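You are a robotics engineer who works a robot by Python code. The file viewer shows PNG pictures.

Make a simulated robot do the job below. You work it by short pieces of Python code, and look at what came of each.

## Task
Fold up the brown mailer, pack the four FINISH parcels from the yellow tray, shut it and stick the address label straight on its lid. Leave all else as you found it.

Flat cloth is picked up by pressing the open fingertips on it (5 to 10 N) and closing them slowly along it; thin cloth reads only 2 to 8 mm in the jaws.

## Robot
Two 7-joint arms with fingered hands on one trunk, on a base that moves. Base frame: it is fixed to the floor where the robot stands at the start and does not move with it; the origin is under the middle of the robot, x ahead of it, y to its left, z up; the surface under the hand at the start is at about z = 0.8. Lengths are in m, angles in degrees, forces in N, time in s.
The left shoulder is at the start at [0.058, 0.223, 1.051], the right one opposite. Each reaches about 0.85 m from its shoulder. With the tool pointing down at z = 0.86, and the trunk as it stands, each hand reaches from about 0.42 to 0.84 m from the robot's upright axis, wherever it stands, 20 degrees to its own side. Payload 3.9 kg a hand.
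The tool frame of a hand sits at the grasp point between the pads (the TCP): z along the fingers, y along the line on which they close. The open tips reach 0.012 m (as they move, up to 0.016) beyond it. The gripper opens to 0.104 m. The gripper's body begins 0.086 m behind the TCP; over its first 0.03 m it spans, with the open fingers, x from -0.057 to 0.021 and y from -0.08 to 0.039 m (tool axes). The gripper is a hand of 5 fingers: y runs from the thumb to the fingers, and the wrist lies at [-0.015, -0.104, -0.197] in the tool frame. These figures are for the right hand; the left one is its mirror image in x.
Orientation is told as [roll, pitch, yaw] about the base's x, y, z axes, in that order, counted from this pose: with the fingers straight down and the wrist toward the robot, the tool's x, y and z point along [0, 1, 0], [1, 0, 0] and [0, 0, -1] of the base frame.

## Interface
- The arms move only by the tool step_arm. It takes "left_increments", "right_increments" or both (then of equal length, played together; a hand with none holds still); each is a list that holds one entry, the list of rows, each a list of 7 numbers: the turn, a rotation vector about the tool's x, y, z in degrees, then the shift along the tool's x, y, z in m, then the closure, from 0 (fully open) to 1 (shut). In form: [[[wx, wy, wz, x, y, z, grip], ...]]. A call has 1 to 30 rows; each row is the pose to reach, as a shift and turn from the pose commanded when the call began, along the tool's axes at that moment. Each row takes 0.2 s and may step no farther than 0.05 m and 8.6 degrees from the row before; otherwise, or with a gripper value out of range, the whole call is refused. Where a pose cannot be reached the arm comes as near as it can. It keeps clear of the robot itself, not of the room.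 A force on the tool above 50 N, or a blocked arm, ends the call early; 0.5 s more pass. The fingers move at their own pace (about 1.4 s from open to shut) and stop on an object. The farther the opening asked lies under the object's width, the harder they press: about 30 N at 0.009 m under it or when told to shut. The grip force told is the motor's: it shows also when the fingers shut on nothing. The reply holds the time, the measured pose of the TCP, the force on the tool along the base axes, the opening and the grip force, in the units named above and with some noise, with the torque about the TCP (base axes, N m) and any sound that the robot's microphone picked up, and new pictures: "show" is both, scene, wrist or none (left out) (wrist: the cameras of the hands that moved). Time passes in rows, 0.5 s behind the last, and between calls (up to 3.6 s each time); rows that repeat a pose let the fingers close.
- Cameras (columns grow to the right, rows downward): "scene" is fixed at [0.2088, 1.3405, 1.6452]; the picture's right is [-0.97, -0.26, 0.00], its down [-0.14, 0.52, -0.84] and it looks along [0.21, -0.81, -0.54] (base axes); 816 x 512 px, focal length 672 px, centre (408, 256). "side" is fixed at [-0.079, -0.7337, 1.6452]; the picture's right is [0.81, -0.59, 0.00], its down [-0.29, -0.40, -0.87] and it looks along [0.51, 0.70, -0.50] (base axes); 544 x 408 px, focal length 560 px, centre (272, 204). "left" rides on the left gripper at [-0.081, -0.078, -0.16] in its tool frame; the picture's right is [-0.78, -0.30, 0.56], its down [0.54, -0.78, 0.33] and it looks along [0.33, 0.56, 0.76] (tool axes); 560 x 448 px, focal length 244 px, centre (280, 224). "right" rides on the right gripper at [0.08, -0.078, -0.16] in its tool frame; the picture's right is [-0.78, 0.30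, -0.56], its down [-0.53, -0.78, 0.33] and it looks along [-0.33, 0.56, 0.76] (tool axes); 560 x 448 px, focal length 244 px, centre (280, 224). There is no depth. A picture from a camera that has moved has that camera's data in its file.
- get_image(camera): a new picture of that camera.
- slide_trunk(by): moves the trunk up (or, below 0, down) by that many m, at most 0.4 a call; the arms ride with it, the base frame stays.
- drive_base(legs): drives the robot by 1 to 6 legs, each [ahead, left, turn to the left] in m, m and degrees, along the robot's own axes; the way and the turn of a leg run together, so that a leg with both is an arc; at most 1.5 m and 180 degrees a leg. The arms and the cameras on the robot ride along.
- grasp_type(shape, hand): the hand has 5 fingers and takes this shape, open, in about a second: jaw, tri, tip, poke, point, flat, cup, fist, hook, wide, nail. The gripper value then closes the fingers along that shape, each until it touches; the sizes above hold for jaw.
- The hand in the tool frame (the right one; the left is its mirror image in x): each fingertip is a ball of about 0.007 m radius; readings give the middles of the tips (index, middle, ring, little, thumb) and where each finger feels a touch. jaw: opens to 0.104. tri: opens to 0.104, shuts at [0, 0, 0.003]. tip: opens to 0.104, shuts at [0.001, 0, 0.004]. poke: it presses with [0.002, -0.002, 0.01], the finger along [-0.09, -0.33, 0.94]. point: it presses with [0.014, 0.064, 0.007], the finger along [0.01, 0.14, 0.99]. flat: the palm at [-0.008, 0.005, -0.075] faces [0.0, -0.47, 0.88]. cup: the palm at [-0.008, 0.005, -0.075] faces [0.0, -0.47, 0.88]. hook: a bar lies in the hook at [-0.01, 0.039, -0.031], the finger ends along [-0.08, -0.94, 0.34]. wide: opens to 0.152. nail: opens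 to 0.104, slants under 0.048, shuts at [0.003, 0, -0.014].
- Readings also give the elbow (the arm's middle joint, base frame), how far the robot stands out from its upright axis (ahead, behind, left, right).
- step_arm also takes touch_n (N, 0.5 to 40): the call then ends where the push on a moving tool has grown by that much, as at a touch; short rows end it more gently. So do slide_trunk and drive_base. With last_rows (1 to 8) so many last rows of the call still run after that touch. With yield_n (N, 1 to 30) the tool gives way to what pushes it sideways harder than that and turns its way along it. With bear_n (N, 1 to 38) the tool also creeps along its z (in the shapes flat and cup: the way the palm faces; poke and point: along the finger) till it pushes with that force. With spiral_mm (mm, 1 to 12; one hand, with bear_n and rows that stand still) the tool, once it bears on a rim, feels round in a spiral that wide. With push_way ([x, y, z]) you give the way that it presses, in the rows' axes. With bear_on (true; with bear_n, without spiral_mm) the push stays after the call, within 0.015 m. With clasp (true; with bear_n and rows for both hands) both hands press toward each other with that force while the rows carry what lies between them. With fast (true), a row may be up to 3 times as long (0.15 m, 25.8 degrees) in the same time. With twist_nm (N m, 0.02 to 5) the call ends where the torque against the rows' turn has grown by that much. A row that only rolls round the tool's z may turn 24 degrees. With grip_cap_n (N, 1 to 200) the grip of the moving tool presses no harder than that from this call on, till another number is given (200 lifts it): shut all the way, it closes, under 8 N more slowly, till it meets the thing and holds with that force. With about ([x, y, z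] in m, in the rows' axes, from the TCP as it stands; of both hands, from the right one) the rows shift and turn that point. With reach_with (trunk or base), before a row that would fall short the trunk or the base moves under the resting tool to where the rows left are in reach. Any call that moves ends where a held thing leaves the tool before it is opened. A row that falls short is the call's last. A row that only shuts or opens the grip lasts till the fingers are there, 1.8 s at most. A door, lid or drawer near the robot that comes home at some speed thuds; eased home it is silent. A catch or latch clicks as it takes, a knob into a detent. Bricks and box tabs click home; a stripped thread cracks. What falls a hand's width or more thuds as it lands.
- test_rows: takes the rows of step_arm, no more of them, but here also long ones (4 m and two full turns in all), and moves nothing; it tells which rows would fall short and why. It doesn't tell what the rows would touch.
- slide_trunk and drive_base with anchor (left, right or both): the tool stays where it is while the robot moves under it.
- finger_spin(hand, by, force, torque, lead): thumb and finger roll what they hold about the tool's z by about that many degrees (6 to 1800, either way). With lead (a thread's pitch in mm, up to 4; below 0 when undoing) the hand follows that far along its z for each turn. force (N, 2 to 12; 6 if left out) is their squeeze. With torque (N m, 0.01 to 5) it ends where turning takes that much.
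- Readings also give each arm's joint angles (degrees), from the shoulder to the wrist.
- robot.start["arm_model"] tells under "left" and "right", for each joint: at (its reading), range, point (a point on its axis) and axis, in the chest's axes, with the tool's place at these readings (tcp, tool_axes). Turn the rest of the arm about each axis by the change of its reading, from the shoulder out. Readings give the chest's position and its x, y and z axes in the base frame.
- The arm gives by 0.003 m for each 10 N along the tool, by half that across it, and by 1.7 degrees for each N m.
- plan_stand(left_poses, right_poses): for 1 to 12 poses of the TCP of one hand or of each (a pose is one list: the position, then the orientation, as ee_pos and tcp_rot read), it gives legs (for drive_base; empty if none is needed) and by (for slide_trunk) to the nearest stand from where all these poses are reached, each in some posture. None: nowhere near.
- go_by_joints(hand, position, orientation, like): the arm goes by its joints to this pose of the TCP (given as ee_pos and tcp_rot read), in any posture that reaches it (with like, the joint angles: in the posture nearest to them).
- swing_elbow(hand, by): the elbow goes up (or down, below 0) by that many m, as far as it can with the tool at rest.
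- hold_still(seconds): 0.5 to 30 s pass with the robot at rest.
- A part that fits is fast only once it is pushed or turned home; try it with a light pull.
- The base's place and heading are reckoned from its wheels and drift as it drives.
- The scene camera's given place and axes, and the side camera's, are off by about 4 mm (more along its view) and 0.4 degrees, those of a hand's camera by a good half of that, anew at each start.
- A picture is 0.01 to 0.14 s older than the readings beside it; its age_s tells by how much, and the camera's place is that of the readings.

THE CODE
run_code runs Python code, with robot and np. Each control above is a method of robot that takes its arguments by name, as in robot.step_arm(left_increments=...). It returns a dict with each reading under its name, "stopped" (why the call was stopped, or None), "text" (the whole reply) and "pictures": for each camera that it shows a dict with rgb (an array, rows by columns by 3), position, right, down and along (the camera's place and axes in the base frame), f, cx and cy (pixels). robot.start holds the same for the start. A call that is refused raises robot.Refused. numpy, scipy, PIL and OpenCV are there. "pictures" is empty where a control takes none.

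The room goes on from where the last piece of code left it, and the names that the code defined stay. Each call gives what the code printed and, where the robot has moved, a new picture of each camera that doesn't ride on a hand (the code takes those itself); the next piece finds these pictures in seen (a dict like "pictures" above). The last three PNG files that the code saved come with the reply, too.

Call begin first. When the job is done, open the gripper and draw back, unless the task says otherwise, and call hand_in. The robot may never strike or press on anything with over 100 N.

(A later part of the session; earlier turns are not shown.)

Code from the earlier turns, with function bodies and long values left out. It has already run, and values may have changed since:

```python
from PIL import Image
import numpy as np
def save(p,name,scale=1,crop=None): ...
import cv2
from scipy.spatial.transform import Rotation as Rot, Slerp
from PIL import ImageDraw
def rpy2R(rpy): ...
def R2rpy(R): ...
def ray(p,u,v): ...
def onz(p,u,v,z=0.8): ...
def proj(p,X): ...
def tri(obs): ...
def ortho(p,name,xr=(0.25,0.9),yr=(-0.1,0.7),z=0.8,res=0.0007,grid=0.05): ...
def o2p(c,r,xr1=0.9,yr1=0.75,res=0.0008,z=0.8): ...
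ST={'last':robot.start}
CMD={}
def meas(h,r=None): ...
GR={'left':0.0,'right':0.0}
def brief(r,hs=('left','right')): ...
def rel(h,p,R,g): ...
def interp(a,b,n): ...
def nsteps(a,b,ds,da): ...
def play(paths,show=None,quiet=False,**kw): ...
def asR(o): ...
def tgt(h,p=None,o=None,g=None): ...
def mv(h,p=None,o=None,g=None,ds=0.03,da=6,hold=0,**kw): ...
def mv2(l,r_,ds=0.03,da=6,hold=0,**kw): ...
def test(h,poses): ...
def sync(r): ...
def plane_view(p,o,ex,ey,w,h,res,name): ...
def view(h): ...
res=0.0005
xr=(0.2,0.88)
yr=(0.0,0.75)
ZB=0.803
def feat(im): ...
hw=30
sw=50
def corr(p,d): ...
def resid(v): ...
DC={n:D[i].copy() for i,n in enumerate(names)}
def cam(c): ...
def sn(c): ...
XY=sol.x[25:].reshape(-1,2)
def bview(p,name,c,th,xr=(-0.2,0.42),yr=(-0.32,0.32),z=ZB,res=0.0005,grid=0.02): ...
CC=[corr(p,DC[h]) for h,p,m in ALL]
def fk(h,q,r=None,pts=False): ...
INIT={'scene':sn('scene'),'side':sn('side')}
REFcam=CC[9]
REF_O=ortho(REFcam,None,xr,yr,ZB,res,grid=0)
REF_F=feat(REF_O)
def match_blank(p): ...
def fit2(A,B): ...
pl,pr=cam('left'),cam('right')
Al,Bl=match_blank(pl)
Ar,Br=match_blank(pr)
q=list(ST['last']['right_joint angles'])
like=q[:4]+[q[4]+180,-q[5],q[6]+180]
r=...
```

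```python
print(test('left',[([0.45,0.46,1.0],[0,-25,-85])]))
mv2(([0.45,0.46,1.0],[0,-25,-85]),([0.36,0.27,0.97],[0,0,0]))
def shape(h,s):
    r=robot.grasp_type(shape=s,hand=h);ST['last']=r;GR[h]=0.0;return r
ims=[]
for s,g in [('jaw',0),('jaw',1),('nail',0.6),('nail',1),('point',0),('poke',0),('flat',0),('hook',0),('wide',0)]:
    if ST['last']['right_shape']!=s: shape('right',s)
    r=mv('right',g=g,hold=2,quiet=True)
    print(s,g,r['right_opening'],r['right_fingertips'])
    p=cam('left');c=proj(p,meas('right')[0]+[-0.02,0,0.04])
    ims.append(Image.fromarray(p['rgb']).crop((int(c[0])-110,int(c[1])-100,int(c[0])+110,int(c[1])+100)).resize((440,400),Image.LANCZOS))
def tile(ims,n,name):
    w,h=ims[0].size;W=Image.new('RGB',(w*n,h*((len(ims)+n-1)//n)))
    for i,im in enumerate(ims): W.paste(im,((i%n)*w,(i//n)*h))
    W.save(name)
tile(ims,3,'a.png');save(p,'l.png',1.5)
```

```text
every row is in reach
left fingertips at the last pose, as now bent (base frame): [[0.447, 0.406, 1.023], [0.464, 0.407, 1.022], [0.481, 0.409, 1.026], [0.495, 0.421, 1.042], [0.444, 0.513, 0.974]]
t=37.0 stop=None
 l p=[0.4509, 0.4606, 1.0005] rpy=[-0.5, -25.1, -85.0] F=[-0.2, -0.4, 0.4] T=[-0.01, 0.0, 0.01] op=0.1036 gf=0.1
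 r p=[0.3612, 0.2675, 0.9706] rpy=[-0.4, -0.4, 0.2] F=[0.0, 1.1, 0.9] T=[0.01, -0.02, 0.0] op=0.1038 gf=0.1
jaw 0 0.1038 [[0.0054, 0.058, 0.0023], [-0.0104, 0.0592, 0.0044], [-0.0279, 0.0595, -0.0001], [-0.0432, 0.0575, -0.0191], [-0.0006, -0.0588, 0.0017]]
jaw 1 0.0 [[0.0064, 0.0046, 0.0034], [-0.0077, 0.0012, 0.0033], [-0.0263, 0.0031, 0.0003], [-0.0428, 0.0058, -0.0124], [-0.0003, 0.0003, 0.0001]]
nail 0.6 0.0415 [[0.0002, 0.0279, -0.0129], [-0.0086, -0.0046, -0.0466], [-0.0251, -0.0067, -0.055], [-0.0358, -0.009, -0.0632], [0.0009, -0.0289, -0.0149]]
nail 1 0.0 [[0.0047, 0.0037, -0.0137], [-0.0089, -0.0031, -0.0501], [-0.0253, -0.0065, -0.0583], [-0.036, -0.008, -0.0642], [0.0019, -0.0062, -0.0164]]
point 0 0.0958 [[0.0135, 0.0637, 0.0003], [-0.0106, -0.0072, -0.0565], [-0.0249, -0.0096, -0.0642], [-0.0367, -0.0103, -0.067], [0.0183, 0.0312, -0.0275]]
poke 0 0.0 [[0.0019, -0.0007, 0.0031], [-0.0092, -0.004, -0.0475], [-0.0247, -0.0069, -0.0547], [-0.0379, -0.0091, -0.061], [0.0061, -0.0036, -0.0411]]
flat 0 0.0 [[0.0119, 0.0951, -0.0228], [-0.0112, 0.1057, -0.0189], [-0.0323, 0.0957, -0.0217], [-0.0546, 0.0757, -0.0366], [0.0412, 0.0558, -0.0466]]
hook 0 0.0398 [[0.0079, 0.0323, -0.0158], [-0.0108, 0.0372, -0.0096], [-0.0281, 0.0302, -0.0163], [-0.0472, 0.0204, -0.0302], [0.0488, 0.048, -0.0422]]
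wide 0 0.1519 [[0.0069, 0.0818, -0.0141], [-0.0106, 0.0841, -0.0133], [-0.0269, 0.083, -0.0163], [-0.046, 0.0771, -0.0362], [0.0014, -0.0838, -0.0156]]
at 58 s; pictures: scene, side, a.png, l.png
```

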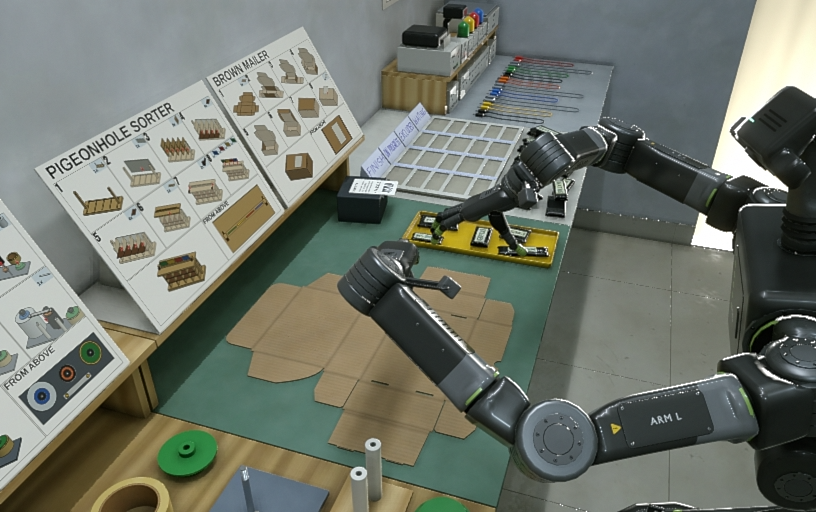

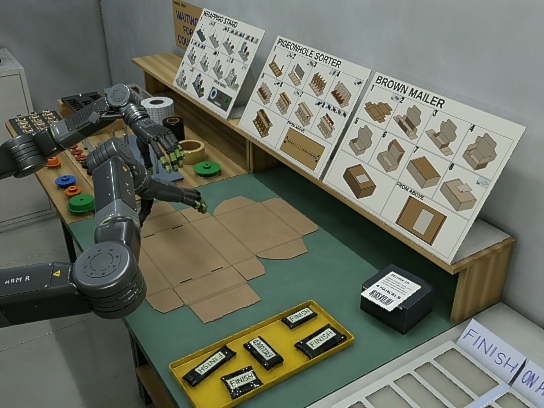

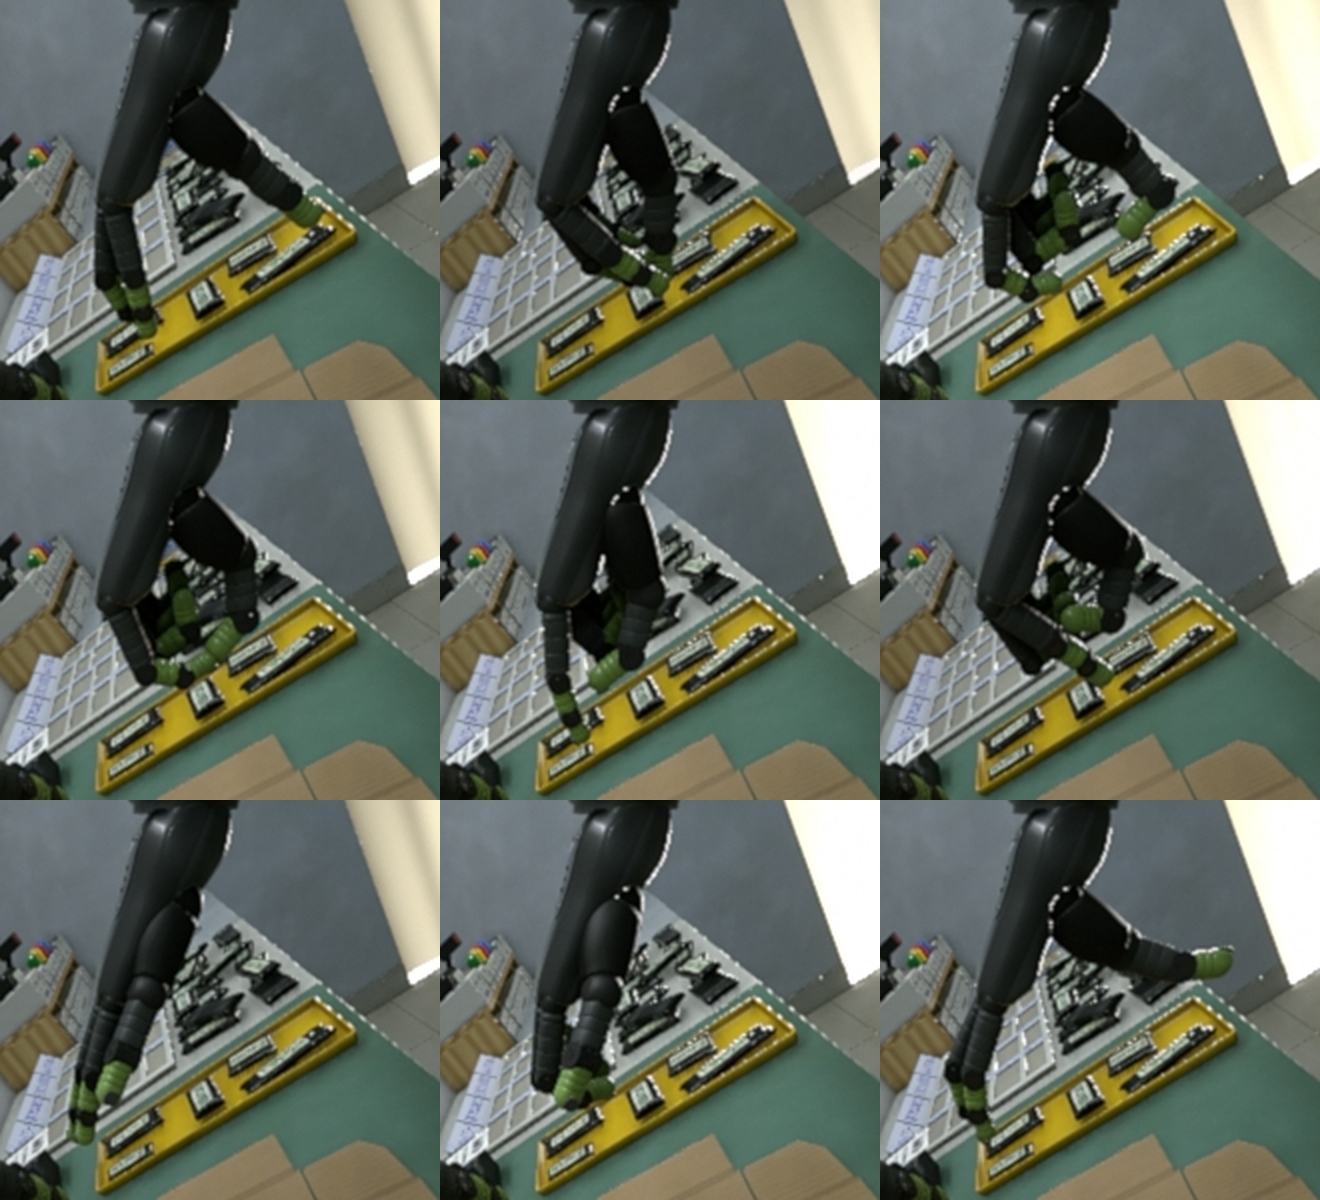

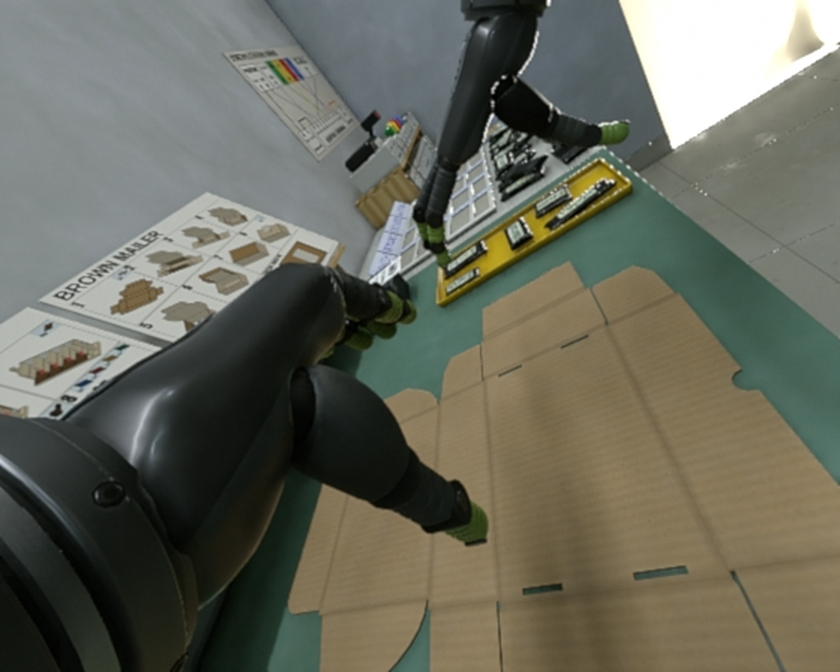

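```python
# odom correction for fixed cameras
def rz(d): return Rot.from_euler('z',d,degrees=True).as_matrix()
OD={'t':-0.35,'c':np.array([0.55,0.37,0]),'d':np.array([0.0035,-0.0012,0])}
def toodom(p):
    q=dict(p);Rz=rz(OD['t']);q['position']=Rz@(np.array(p['position'])-OD['c'])+OD['c']+OD['d']
    for k in('right','down','along'): q[k]=Rz@np.array(p[k])
    return q
def cam(c):
    p=corr(robot.get_image(camera=c)['pictures'][c],DC[c]);return toodom(p) if c in('scene','side') else p
BX={'x':0.4440,'y':0.369,'th':-3.7}
ANG={k:0.0 for k in 'F B lid tuck wL wR eFL eFR eBL eBR oL oR rL rR iL iR'.split()}
def H(axis,pt,deg):
    T=np.eye(4);Rm=Rot.from_rotvec(np.array(axis,float)*np.radians(deg)).as_matrix();T[:3,:3]=Rm;T[:3,3]=np.array(pt)-Rm@np.array(pt);return T
def panels(A=None,B=None):
    A={**ANG,**(A or {})};B={**BX,**(B or {})}
    T0=np.eye(4);T0[:3,:3]=rz(B['th']);T0[:3,3]=[B['x'],B['y'],0.8025]
    P={}
    P['floor']=(T0,[(-.08,-.1235),(.08,-.1235),(.08,.1235),(-.08,.1235)])
    TF=T0@H([0,1,0],[-.08,0,0],A['F']);P['F']=(TF,[(-.08,-.12),(-.152,-.12),(-.152,-.01),(-.142,0),(-.152,.01),(-.152,.12),(-.08,.12)])
    TB=T0@H([0,-1,0],[.08,0,0],A['B']);P['B']=(TB,[(.08,-.12),(.152,-.12),(.152,.12),(.08,.12)])
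    TL=TB@H([0,-1,0],[.152,0,0],A['lid']);P['lid']=(TL,[(.152,-.112),(.307,-.112),(.307,.112),(.152,.112)])
    P['tuck']=(TL@H([0,-1,0],[.307,0,0],A['tuck']),[(.307,-.108),(.358,-.108),(.37,-.103),(.375,-.09),(.375,.09),(.37,.103),(.358,.108),(.307,.108)])
    for s,n in((1,'L'),(-1,'R')):
        f=lambda L:[(x,s*y) for x,y in L]
        P['w'+n]=(TL@H([s,0,0],[0,s*.112,0],A['w'+n]),f([(.155,.112),(.16,.13),(.18,.152),(.222,.177),(.279,.177),(.3,.112)]))
        P['eF'+n]=(TF@H([s,0,0],[0,s*.12,0],A['eF'+n]),f([(-.083,.12),(-.083,.196),(-.135,.196),(-.147,.171),(-.15,.12)]))
        P['eB'+n]=(TB@H([s,0,0],[0,s*.12,0],A['eB'+n]),f([(.083,.12),(.083,.196),(.135,.196),(.147,.171),(.15,.12)]))
        To=T0@H([s,0,0],[0,s*.1235,0],A['o'+n]);P['o'+n]=(To,f([(-.081,.1235),(-.081,.197),(.081,.197),(.081,.1235)]))
        Tr=To@H([s,0,0],[0,s*.197,0],A['r'+n]);P['r'+n]=(Tr,f([(-.077,.197),(-.077,.205),(.077,.205),(.077,.197)]))
        P['i'+n]=(Tr@H([s,0,0],[0,s*.205,0],A['i'+n]),f([(-.076,.205),(-.0735,.275),(.0735,.275),(.076,.205)]))
        for k,x0 in enumerate((-.058,.026)): P['slot%d'%k+n]=(T0,f([(x0,.115),(x0+.032,.115),(x0+.032,.12),(x0,.12)]))
    return P
def ppt(name,x,y,z=0,A=None,B=None): return (panels(A,B)[name][0]@[x,y,z,1])[:3]
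def bw(x,y,z): return rz(BX['th'])@[x,y,0]+[BX['x'],BX['y'],0.8+z]
def wb(p): return rz(-BX['th'])@(np.array(p)-[BX['x'],BX['y'],0.8])
def bo(rpy): return rz(BX['th'])@rpy2R(rpy)
def overlay(p,scale=2,A=None,B=None,crop=None,lines=True,name=None,only=None):
    im=Image.fromarray(np.asarray(p['rgb']).astype('uint8'));o=np.zeros(2)
    if crop: im=im.crop(crop);o=np.array(crop[:2])
    im=im.resize((int(im.width*scale),int(im.height*scale)),Image.LANCZOS);d=ImageDraw.Draw(im,'RGBA')
    if lines:
      for k,(T,poly) in panels(A,B).items():
        if only and k not in only: continue
        X=np.array([(T@[x,y,0,1])[:3] for x,y in poly+poly[:1]])
        if ((X-p['position'])@p['along']).min()<0.02: continue
        d.line([tuple(q) for q in (proj(p,X)-o)*scale],fill=(255,0,0,170),width=1)
    if name: im.save(name)
    return im
def tcp(pt,R,off): return np.array(pt)-R@np.array(off)
def mir(h,off): return np.array(off)*([1,1,1] if h=='right' else [-1,1,1])
POKE=[0.0019,-0.0007,0.0031];POINT=[0.0135,0.0637,0.0003]
shape('right','nail');shape('left','poke')
Rl=bo([0,0,-60]);Rr=bo([0,-10,15])
mv2((tcp(bw(0.0,0.07,0.06),Rl,mir('left',POKE)),Rl),(bw(-0.14,-0.07,0.08),Rr,0.6))
overlay(cam('left'),name='l.png');overlay(cam('right'),name='r.png');overlay(cam('scene'),3,crop=(200,200,600,500),name='s.png')
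```

```text
t=62.2 stop=None
 l p=[0.449, 0.4384, 0.865] rpy=[-0.2, -0.3, -63.9] F=[-0.3, -0.2, -1.0] T=[-0.02, -0.04, 0.0] op=0.0003 gf=0.2
 r p=[0.3011, 0.3036, 0.877] rpy=[0.1, -10.2, 11.3] F=[0.0, -0.7, 0.5] T=[-0.01, 0.0, 0.0] op=0.0388 gf=0.2
at 62 s; pictures: scene, side, l.png, r.png, s.png
```

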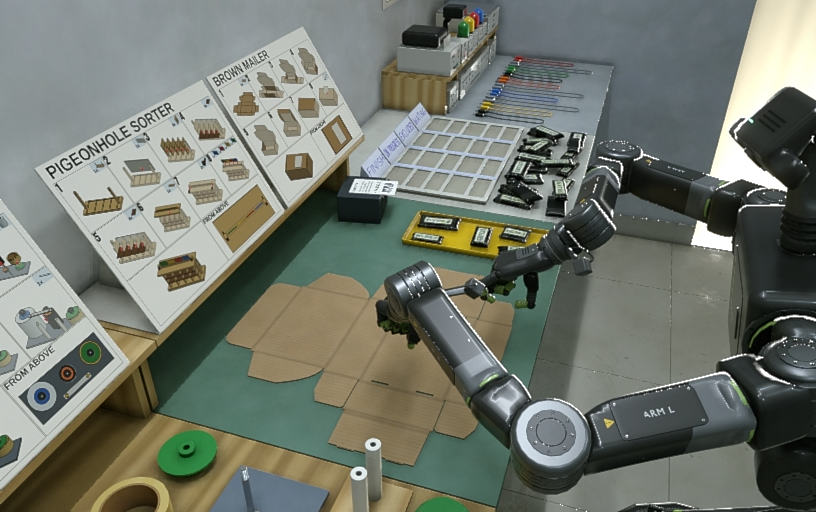

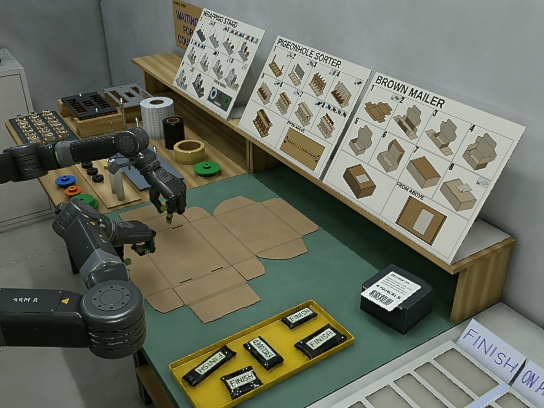

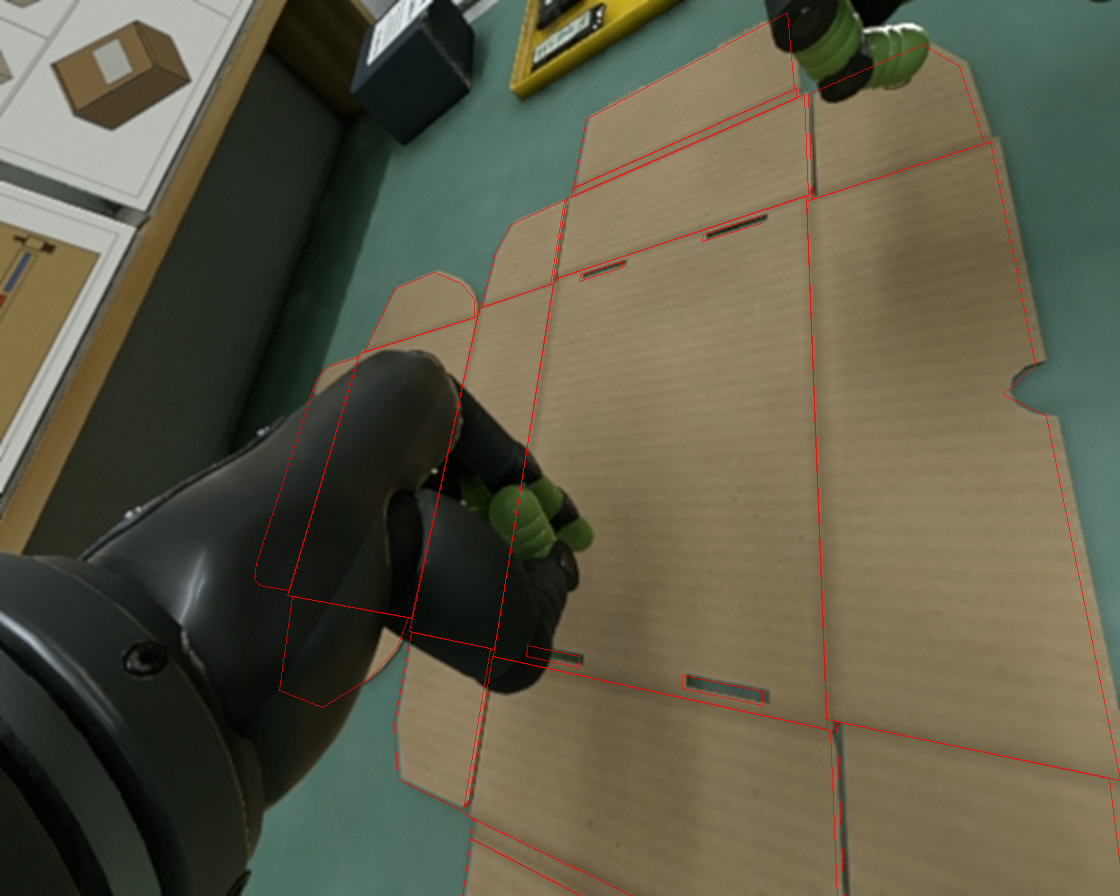

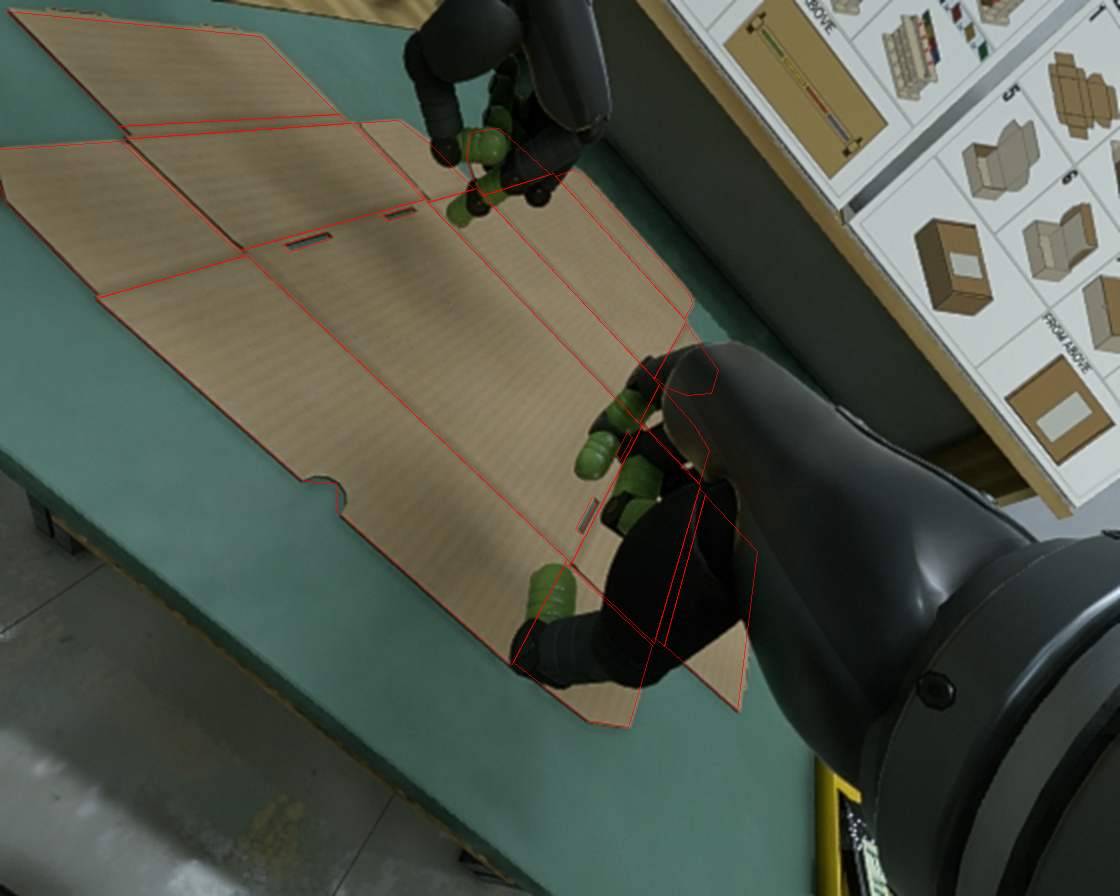

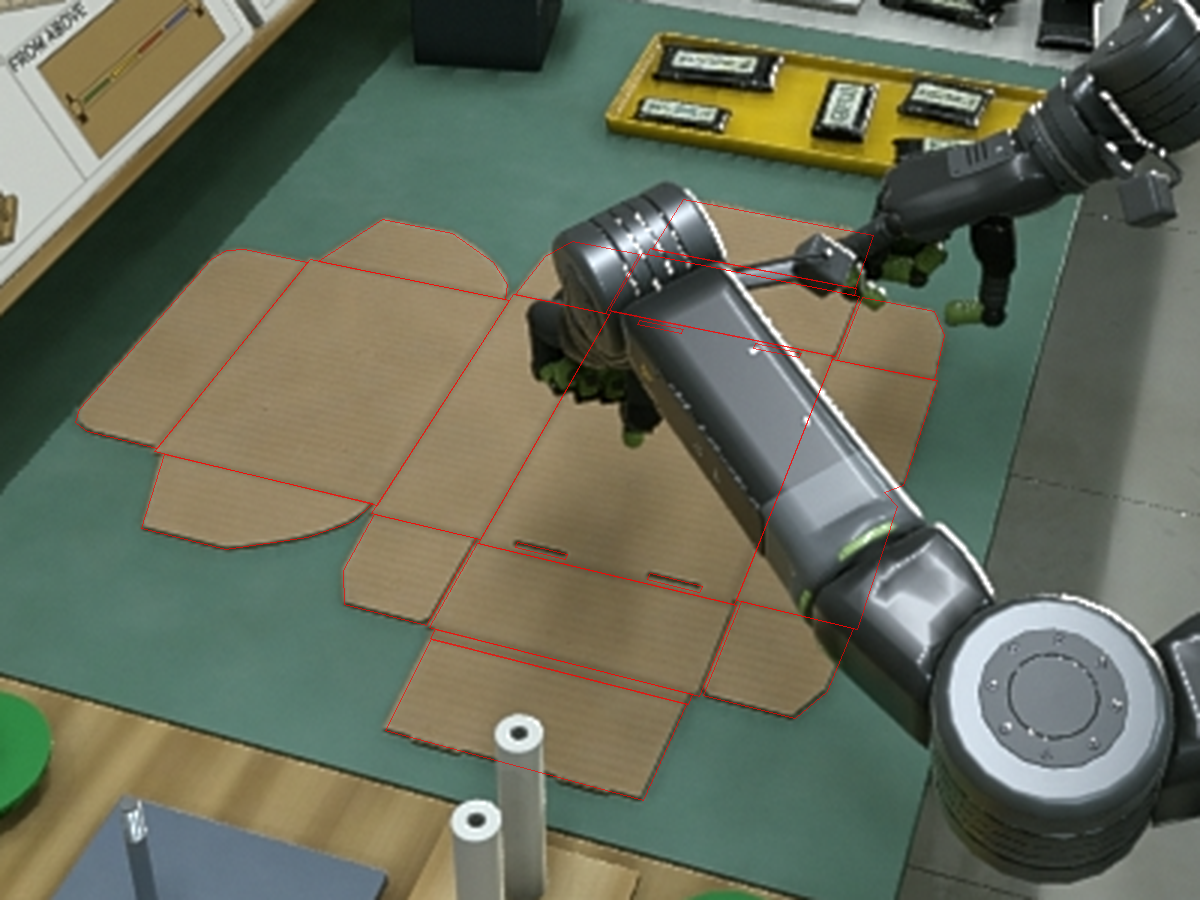

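```python
def down(h,dz,n=3,step=0.004,**kw):
    p,Rr=CMD[h];return mv(h,p+[0,0,-dz],ds=step,touch_n=n,**kw)
def bear(h,n,rows=5,**kw):
    Rr=CMD[h][1];way=list(Rr.T@np.array([0,0,-1.]))
    return play({h:[(*CMD[h],GR[h])]*rows},bear_n=n,bear_on=True,push_way=way,**kw)
Rl=bo([0,0,-75])
mv('left',tcp(bw(0.0,0.07,0.025),Rl,mir('left',POKE)),Rl)
r=down('left',0.025);print(r['text'][-600:])
try: r=bear('left',8);print(r['text'][-600:])
except robot.Refused as e: print(e)
print(ST['last']['right_fingertips'])
TH=np.array(ST['last']['right_fingertips'][4]);Rr=bo([0,-8,0])
mv('right',tcp(bw(-0.172,-0.05,0.025),Rr,TH),Rr)
r=down('right',0.025,2);print(r['text'][-600:])
def tips(h,r=None):
    r=r or ST['last'];p,Rr=meas(h,r);return np.array([wb(p+Rr@np.array(t)) for t in r[h+'_fingertips']])
print(tips('right').round(4),tips('left').round(4))
overlay(cam('left'),name='l.png',lines=False);overlay(cam('right'),name='r.png',lines=False)
```

```text
t=63.4 stop=None
 l p=[0.4498, 0.4387, 0.8296] rpy=[-0.3, -0.1, -78.9] F=[0.4, -1.3, -0.1] T=[0.0, 0.01, -0.01] op=0.0003 gf=0.1
t=65.2 stop=stopped in row 7 (left hand): the force on the tool changed by as much as was asked; the commanded pose now lies on the row's line, as far along as the tool got
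 l p=[0.4476, 0.4385, 0.8141] rpy=[-0.2, -0.1, -78.9] F=[-0.9, 1.2, 2.0] T=[-0.04, 0.01, 0.01] op=0.0003 gf=0.0
 left_touch: [[-0.0047, 0.0036, 0.0115], None, None, None, None]
8]]
right_joint angles: [96.0, 35.8, -86.0, 125.0, 43.4, -80.0, 76.1]
right_elbow: [0.1183, -0.0334, 1.0413]
left joints allow a turn about the tool's z of: [40.0, -180.0]
trunk travel left (down, up): [-0.178, 0.213]
robot x, y, heading: [-0.1817, 0.3878, -4.6]
stands out: [0.691, 0.422, 0.433, 0.462]
chest position: [-0.1627, 0.3868, 1.0593]
chest axes: [[0.983, -0.0817, -0.1644], [0.0828, 0.9966, -0.0001], [0.1639, -0.0135, 0.9864]]
stopped in row 7 (left hand): the force on the tool changed by as much as was asked; the commanded pose now lies on the row's line, as far along as the tool got
t=66.7 stop=None
 l p=[0.4478, 0.4381, 0.8141] rpy=[-0.3, -0.3, -78.9] F=[0.4, 0.3, 9.2] T=[-0.04, 0.05, 0.0] op=0.0003 gf=0.0
 left_touch: [[-0.0049, 0.0028, 0.0109], None, None, None, None]
pe: nail
right_fingertips: [[0.0009, 0.0287, -0.0145], [-0.0089, -0.0046, -0.047], [-0.0254, -0.0071, -0.0555], [-0.0363, -0.0081, -0.0619], [0.0015, -0.0289, -0.0148]]
right_joint angles: [96.0, 35.8, -86.0, 124.9, 43.4, -79.9, 76.0]
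right_elbow: [0.1183, -0.0334, 1.0413]
left joints allow a turn about the tool's z of: [40.0, -180.0]
trunk travel left (down, up): [-0.178, 0.213]
robot x, y, heading: [-0.1817, 0.3878, -4.7]
stands out: [0.691, 0.423, 0.433, 0.462]
chest position: [-0.1635, 0.3873, 1.0598]
chest axes: [[0.9831, -0.0817, -0.1635], [0.0828, 0.9966, 0.0], [0.163, -0.0135, 0.9865]]
[[0.0009, 0.0287, -0.0145], [-0.0089, -0.0046, -0.047], [-0.0254, -0.0071, -0.0555], [-0.0363, -0.0081, -0.0619], [0.0015, -0.0289, -0.0148]]
t=67.8 stop=None
 r p=[0.3016, 0.323, 0.8128] rpy=[-0.1, -8.3, -4.1] F=[0.0, 0.6, -0.4] T=[0.0, -0.03, 0.04] op=0.0421 gf=0.0
 left_touch: [[-0.0055, 0.004, 0.0109], None, None, None, None]
t=69.7 stop=stopped in row 7 (right hand): the force on the tool changed by as much as was asked; the commanded pose now lies on the row's line, as far along as the tool got
 r p=[0.3008, 0.3228, 0.7987] rpy=[-0.1, -8.1, -3.9] F=[0.6, 0.8, 0.0] T=[0.0, -0.01, -0.02] op=0.0421 gf=0.2
 left_touch: [[-0.0053, 0.0033, 0.01], None, None, None, None]
 right_touch: [None, None, None, None, [-0.0031, -0.0314, -0.0071]]
1]]
right_joint angles: [87.0, 25.3, -92.2, 118.5, 31.5, -91.2, 92.7]
right_elbow: [0.144, 0.0162, 0.9881]
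right joints allow a turn about the tool's z of: [90.0, -240.0]
trunk travel left (down, up): [-0.179, 0.212]
robot x, y, heading: [-0.1817, 0.3878, -4.7]
stands out: [0.691, 0.422, 0.433, 0.403]
chest position: [-0.163, 0.3877, 1.0622]
chest axes: [[0.9834, -0.0818, -0.1623], [0.0828, 0.9966, -0.0005], [0.1618, -0.0129, 0.9867]]
stopped in row 7 (right hand): the force on the tool changed by as much as was asked; the commanded pose now lies on the row's line, as far along as the tool got
[[-0.1135 -0.0545  0.0171]
 [-0.1511 -0.0641  0.0446]
 [-0.1549 -0.0806  0.0527]
 [-0.1568 -0.0915  0.0589]
 [-0.1711 -0.0549  0.0089]] [[-0.0029  0.0693  0.0105]
 [ 0.0066  0.0763  0.0614]
 [ 0.0212  0.0837  0.0677]
 [ 0.0337  0.0867  0.0758]
 [-0.0076  0.0715  0.055 ]]
at 70 s; pictures: scene, side, l.png, r.png
```

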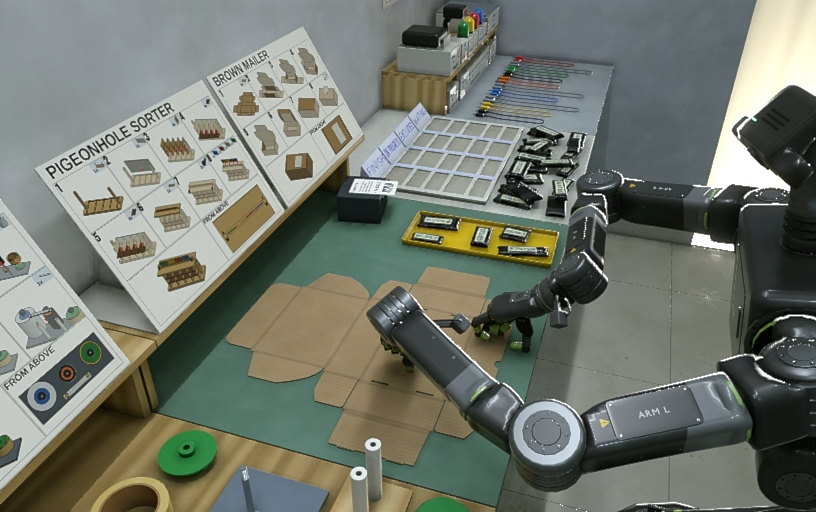

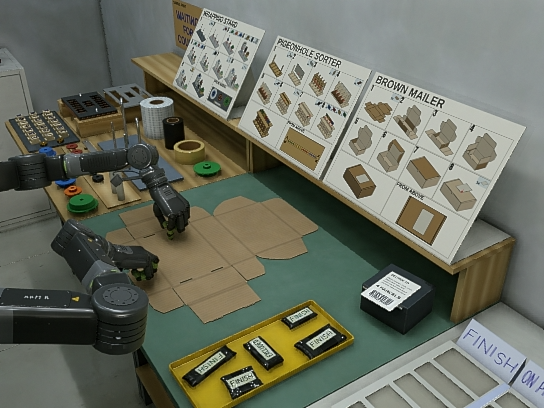

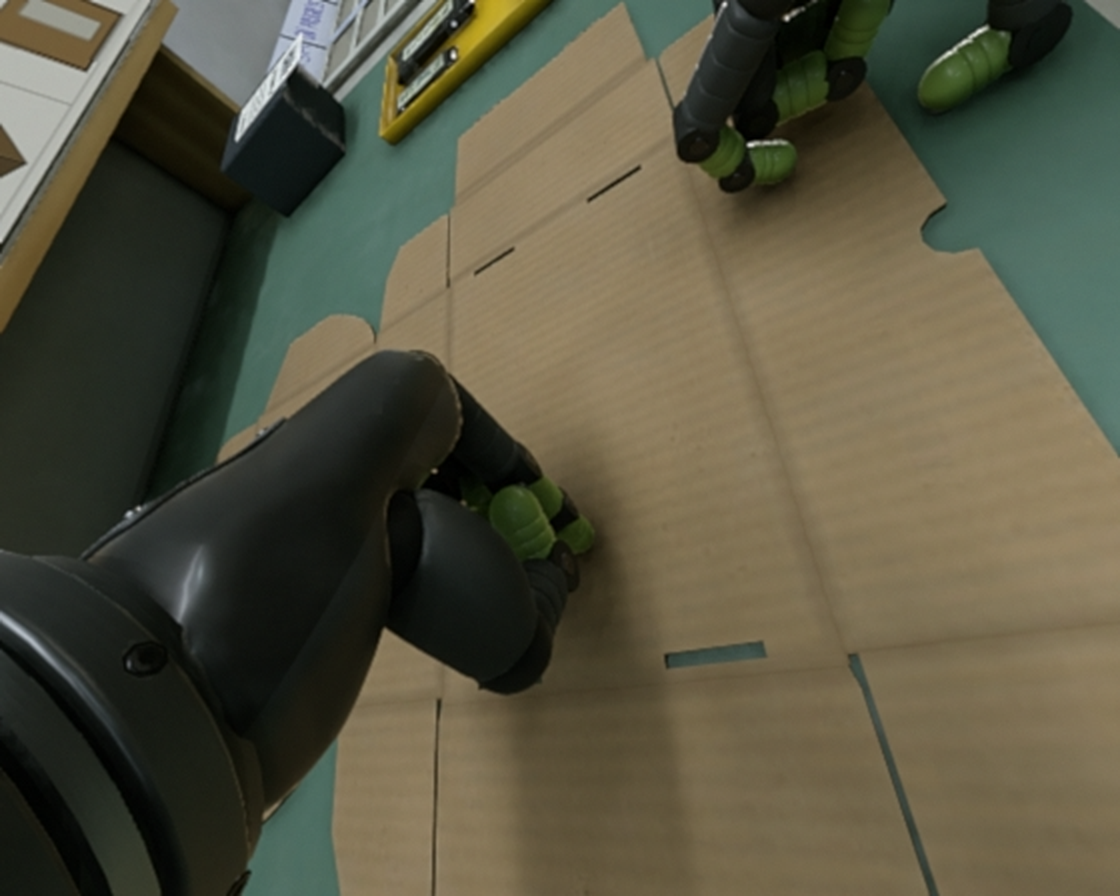

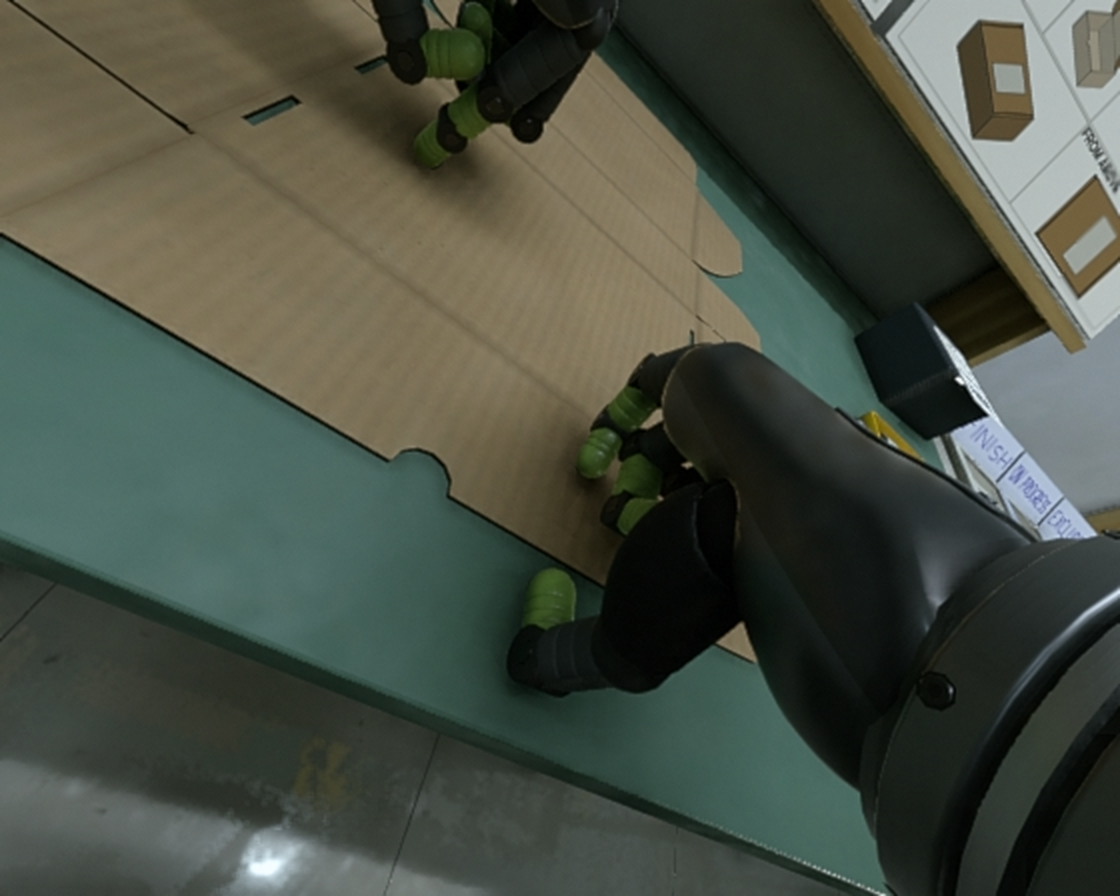

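```python
def slide(h,d,n=2,step=0.003,**kw):
    p,Rr=CMD[h];a=(p,Rr,GR[h]);b=(p+np.array(d),Rr,GR[h])
    return play({h:interp(a,b,nsteps(a,b,step,5))+[b]},bear_n=n,push_way=list(Rr.T@np.array([0,0,-1.])),**kw)
def bd(x,y,z=0): return rz(BX['th'])@np.array([x,y,z],float)
r=slide('right',bd(0.012,0),2);print(tips('right')[[0,4]].round(4))
a=cam('left')
r=slide('right',bd(0.006,0),2);print(tips('right')[[0,4]].round(4));brief(r)
b=cam('left')
tile([overlay(x,4,crop=(380,0,560,130),lines=False) for x in (a,b)],2,'l.png');overlay(cam('right'),name='r.png',lines=True)
```

```text
t=70.9 stop=None
 r p=[0.3128, 0.3219, 0.7979] rpy=[-0.1, -8.0, -3.8] F=[-3.9, 0.0, 4.7] T=[0.04, 0.1, 0.02] op=0.0415 gf=0.1
 left_touch: [[-0.0055, 0.006, 0.0106], None, None, None, None]
 right_touch: [None, None, None, None, [-0.0035, -0.0284, -0.0069]]
[[-0.1015 -0.0546  0.0163]
 [-0.159  -0.0551  0.0082]]
t=72.0 stop=None
 r p=[0.3189, 0.3232, 0.7981] rpy=[-0.2, -8.0, -3.9] F=[-4.2, -0.9, 2.1] T=[-0.03, 0.05, 0.02] op=0.0416 gf=0.0
 left_touch: [[-0.0043, 0.0068, 0.0106], None, None, None, None]
 right_touch: [None, None, None, None, [-0.003, -0.0261, -0.0063]]
[[-0.0955 -0.0529  0.0164]
 [-0.153  -0.0533  0.0084]]
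t=72.0 stop=None
 l p=[0.4495, 0.4385, 0.8138] rpy=[-0.1, -0.2, -78.8] F=[1.1, 0.5, 7.0] T=[-0.04, -0.02, 0.0] op=0.0003 gf=0.0
 r p=[0.3189, 0.3232, 0.7981] rpy=[-0.2, -8.0, -3.9] F=[-4.2, -0.9, 2.1] T=[-0.03, 0.05, 0.02] op=0.0416 gf=0.0
 left_touch: [[-0.0043, 0.0068, 0.0106], None, None, None, None]
 right_touch: [None, None, None, None, [-0.003, -0.0261, -0.0063]]
at 72 s; pictures: scene, side, l.png, r.png
```

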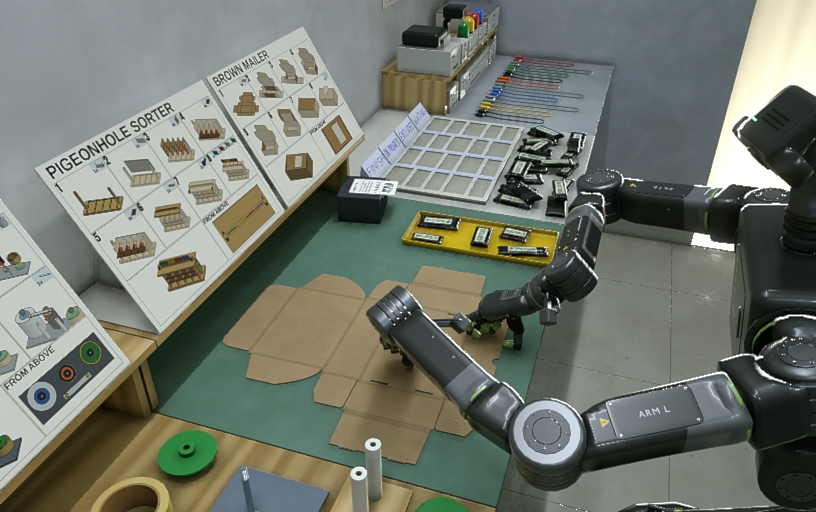

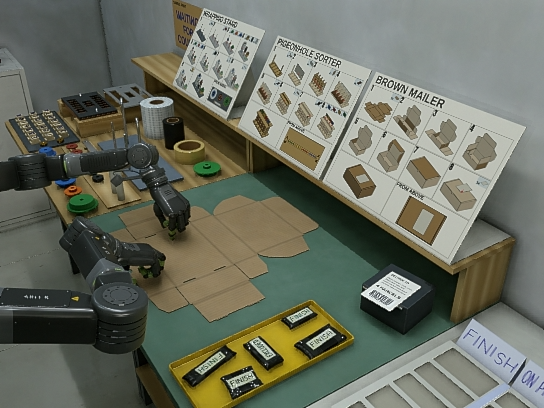

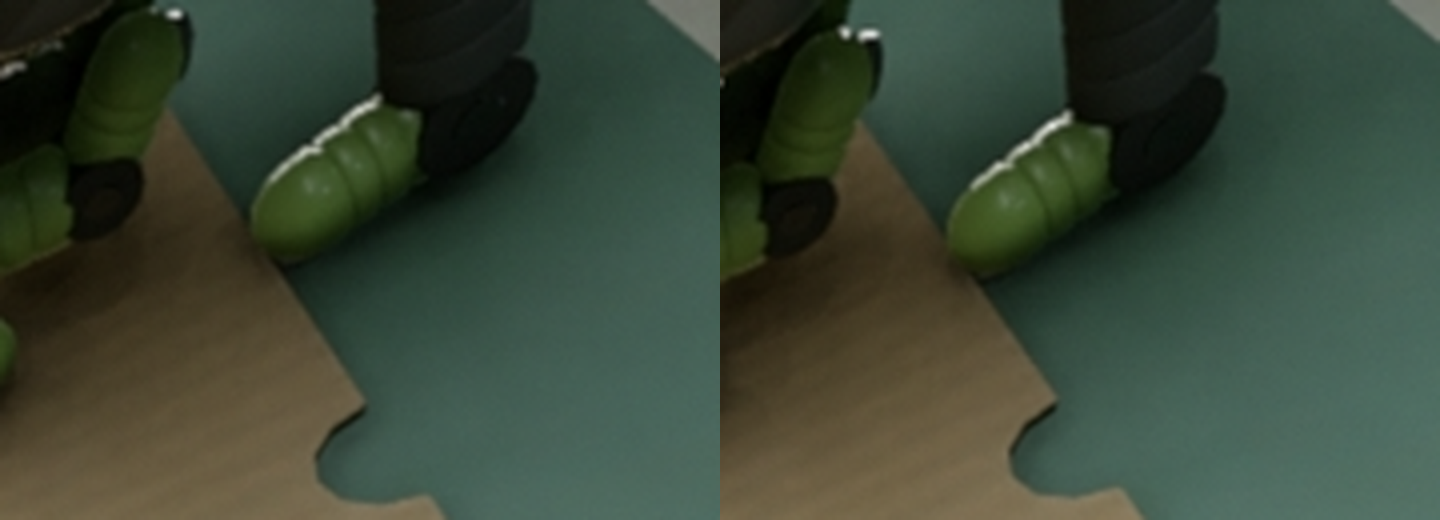

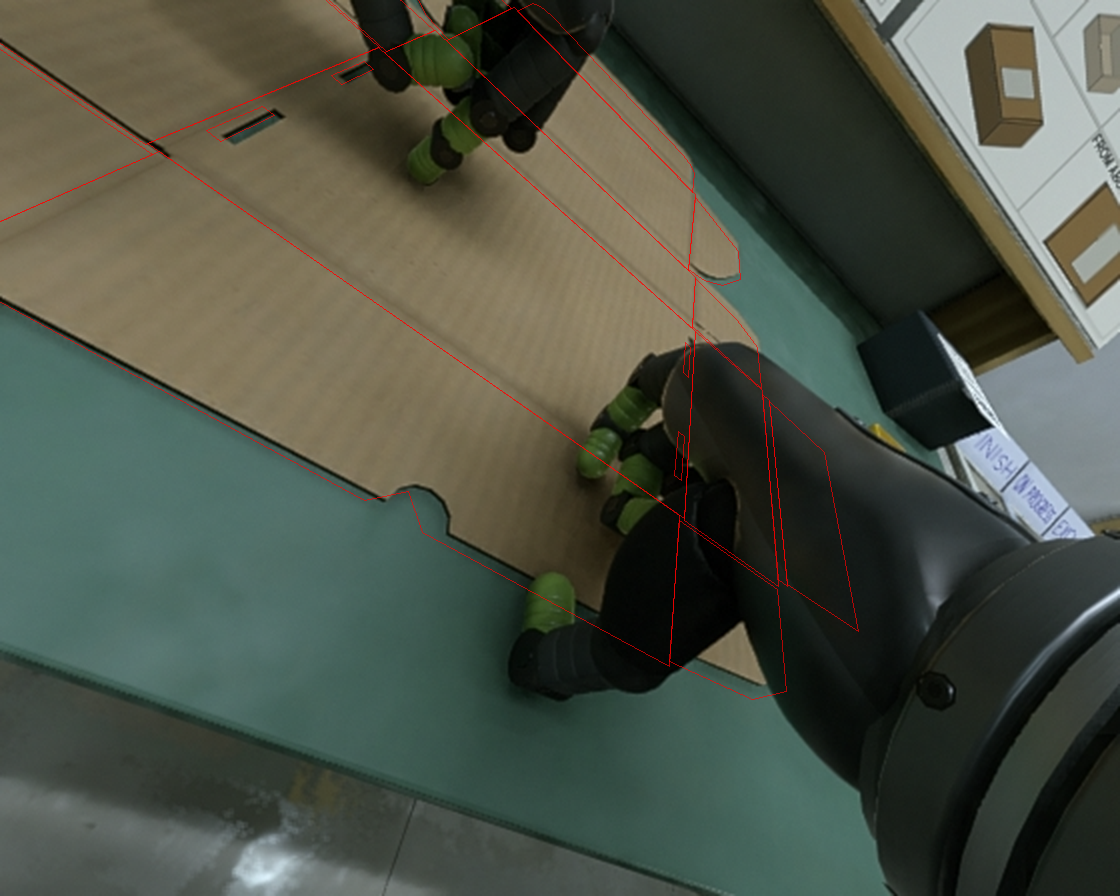

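```python
r=mv('right',CMD['right'][0]+bd(0.008,0,0.008),ds=0.002);print(tips('right')[[0,4]].round(4))
b=cam('left')
tile([overlay(b,4,crop=(380,0,560,130),lines=False),overlay(cam('right'),4,crop=(190,230,370,360),lines=False)],2,'l.png')
```

```text
t=73.7 stop=None
 r p=[0.3276, 0.3227, 0.8051] rpy=[-0.1, -8.2, -4.0] F=[-0.1, -0.2, 0.0] T=[0.01, -0.01, 0.01] op=0.0413 gf=0.1
 left_touch: [[-0.0046, 0.0034, 0.0107], None, None, None, None]
[[-0.0868 -0.0529  0.0235]
 [-0.1443 -0.0532  0.0153]]
at 74 s; pictures: scene, side, l.png
```

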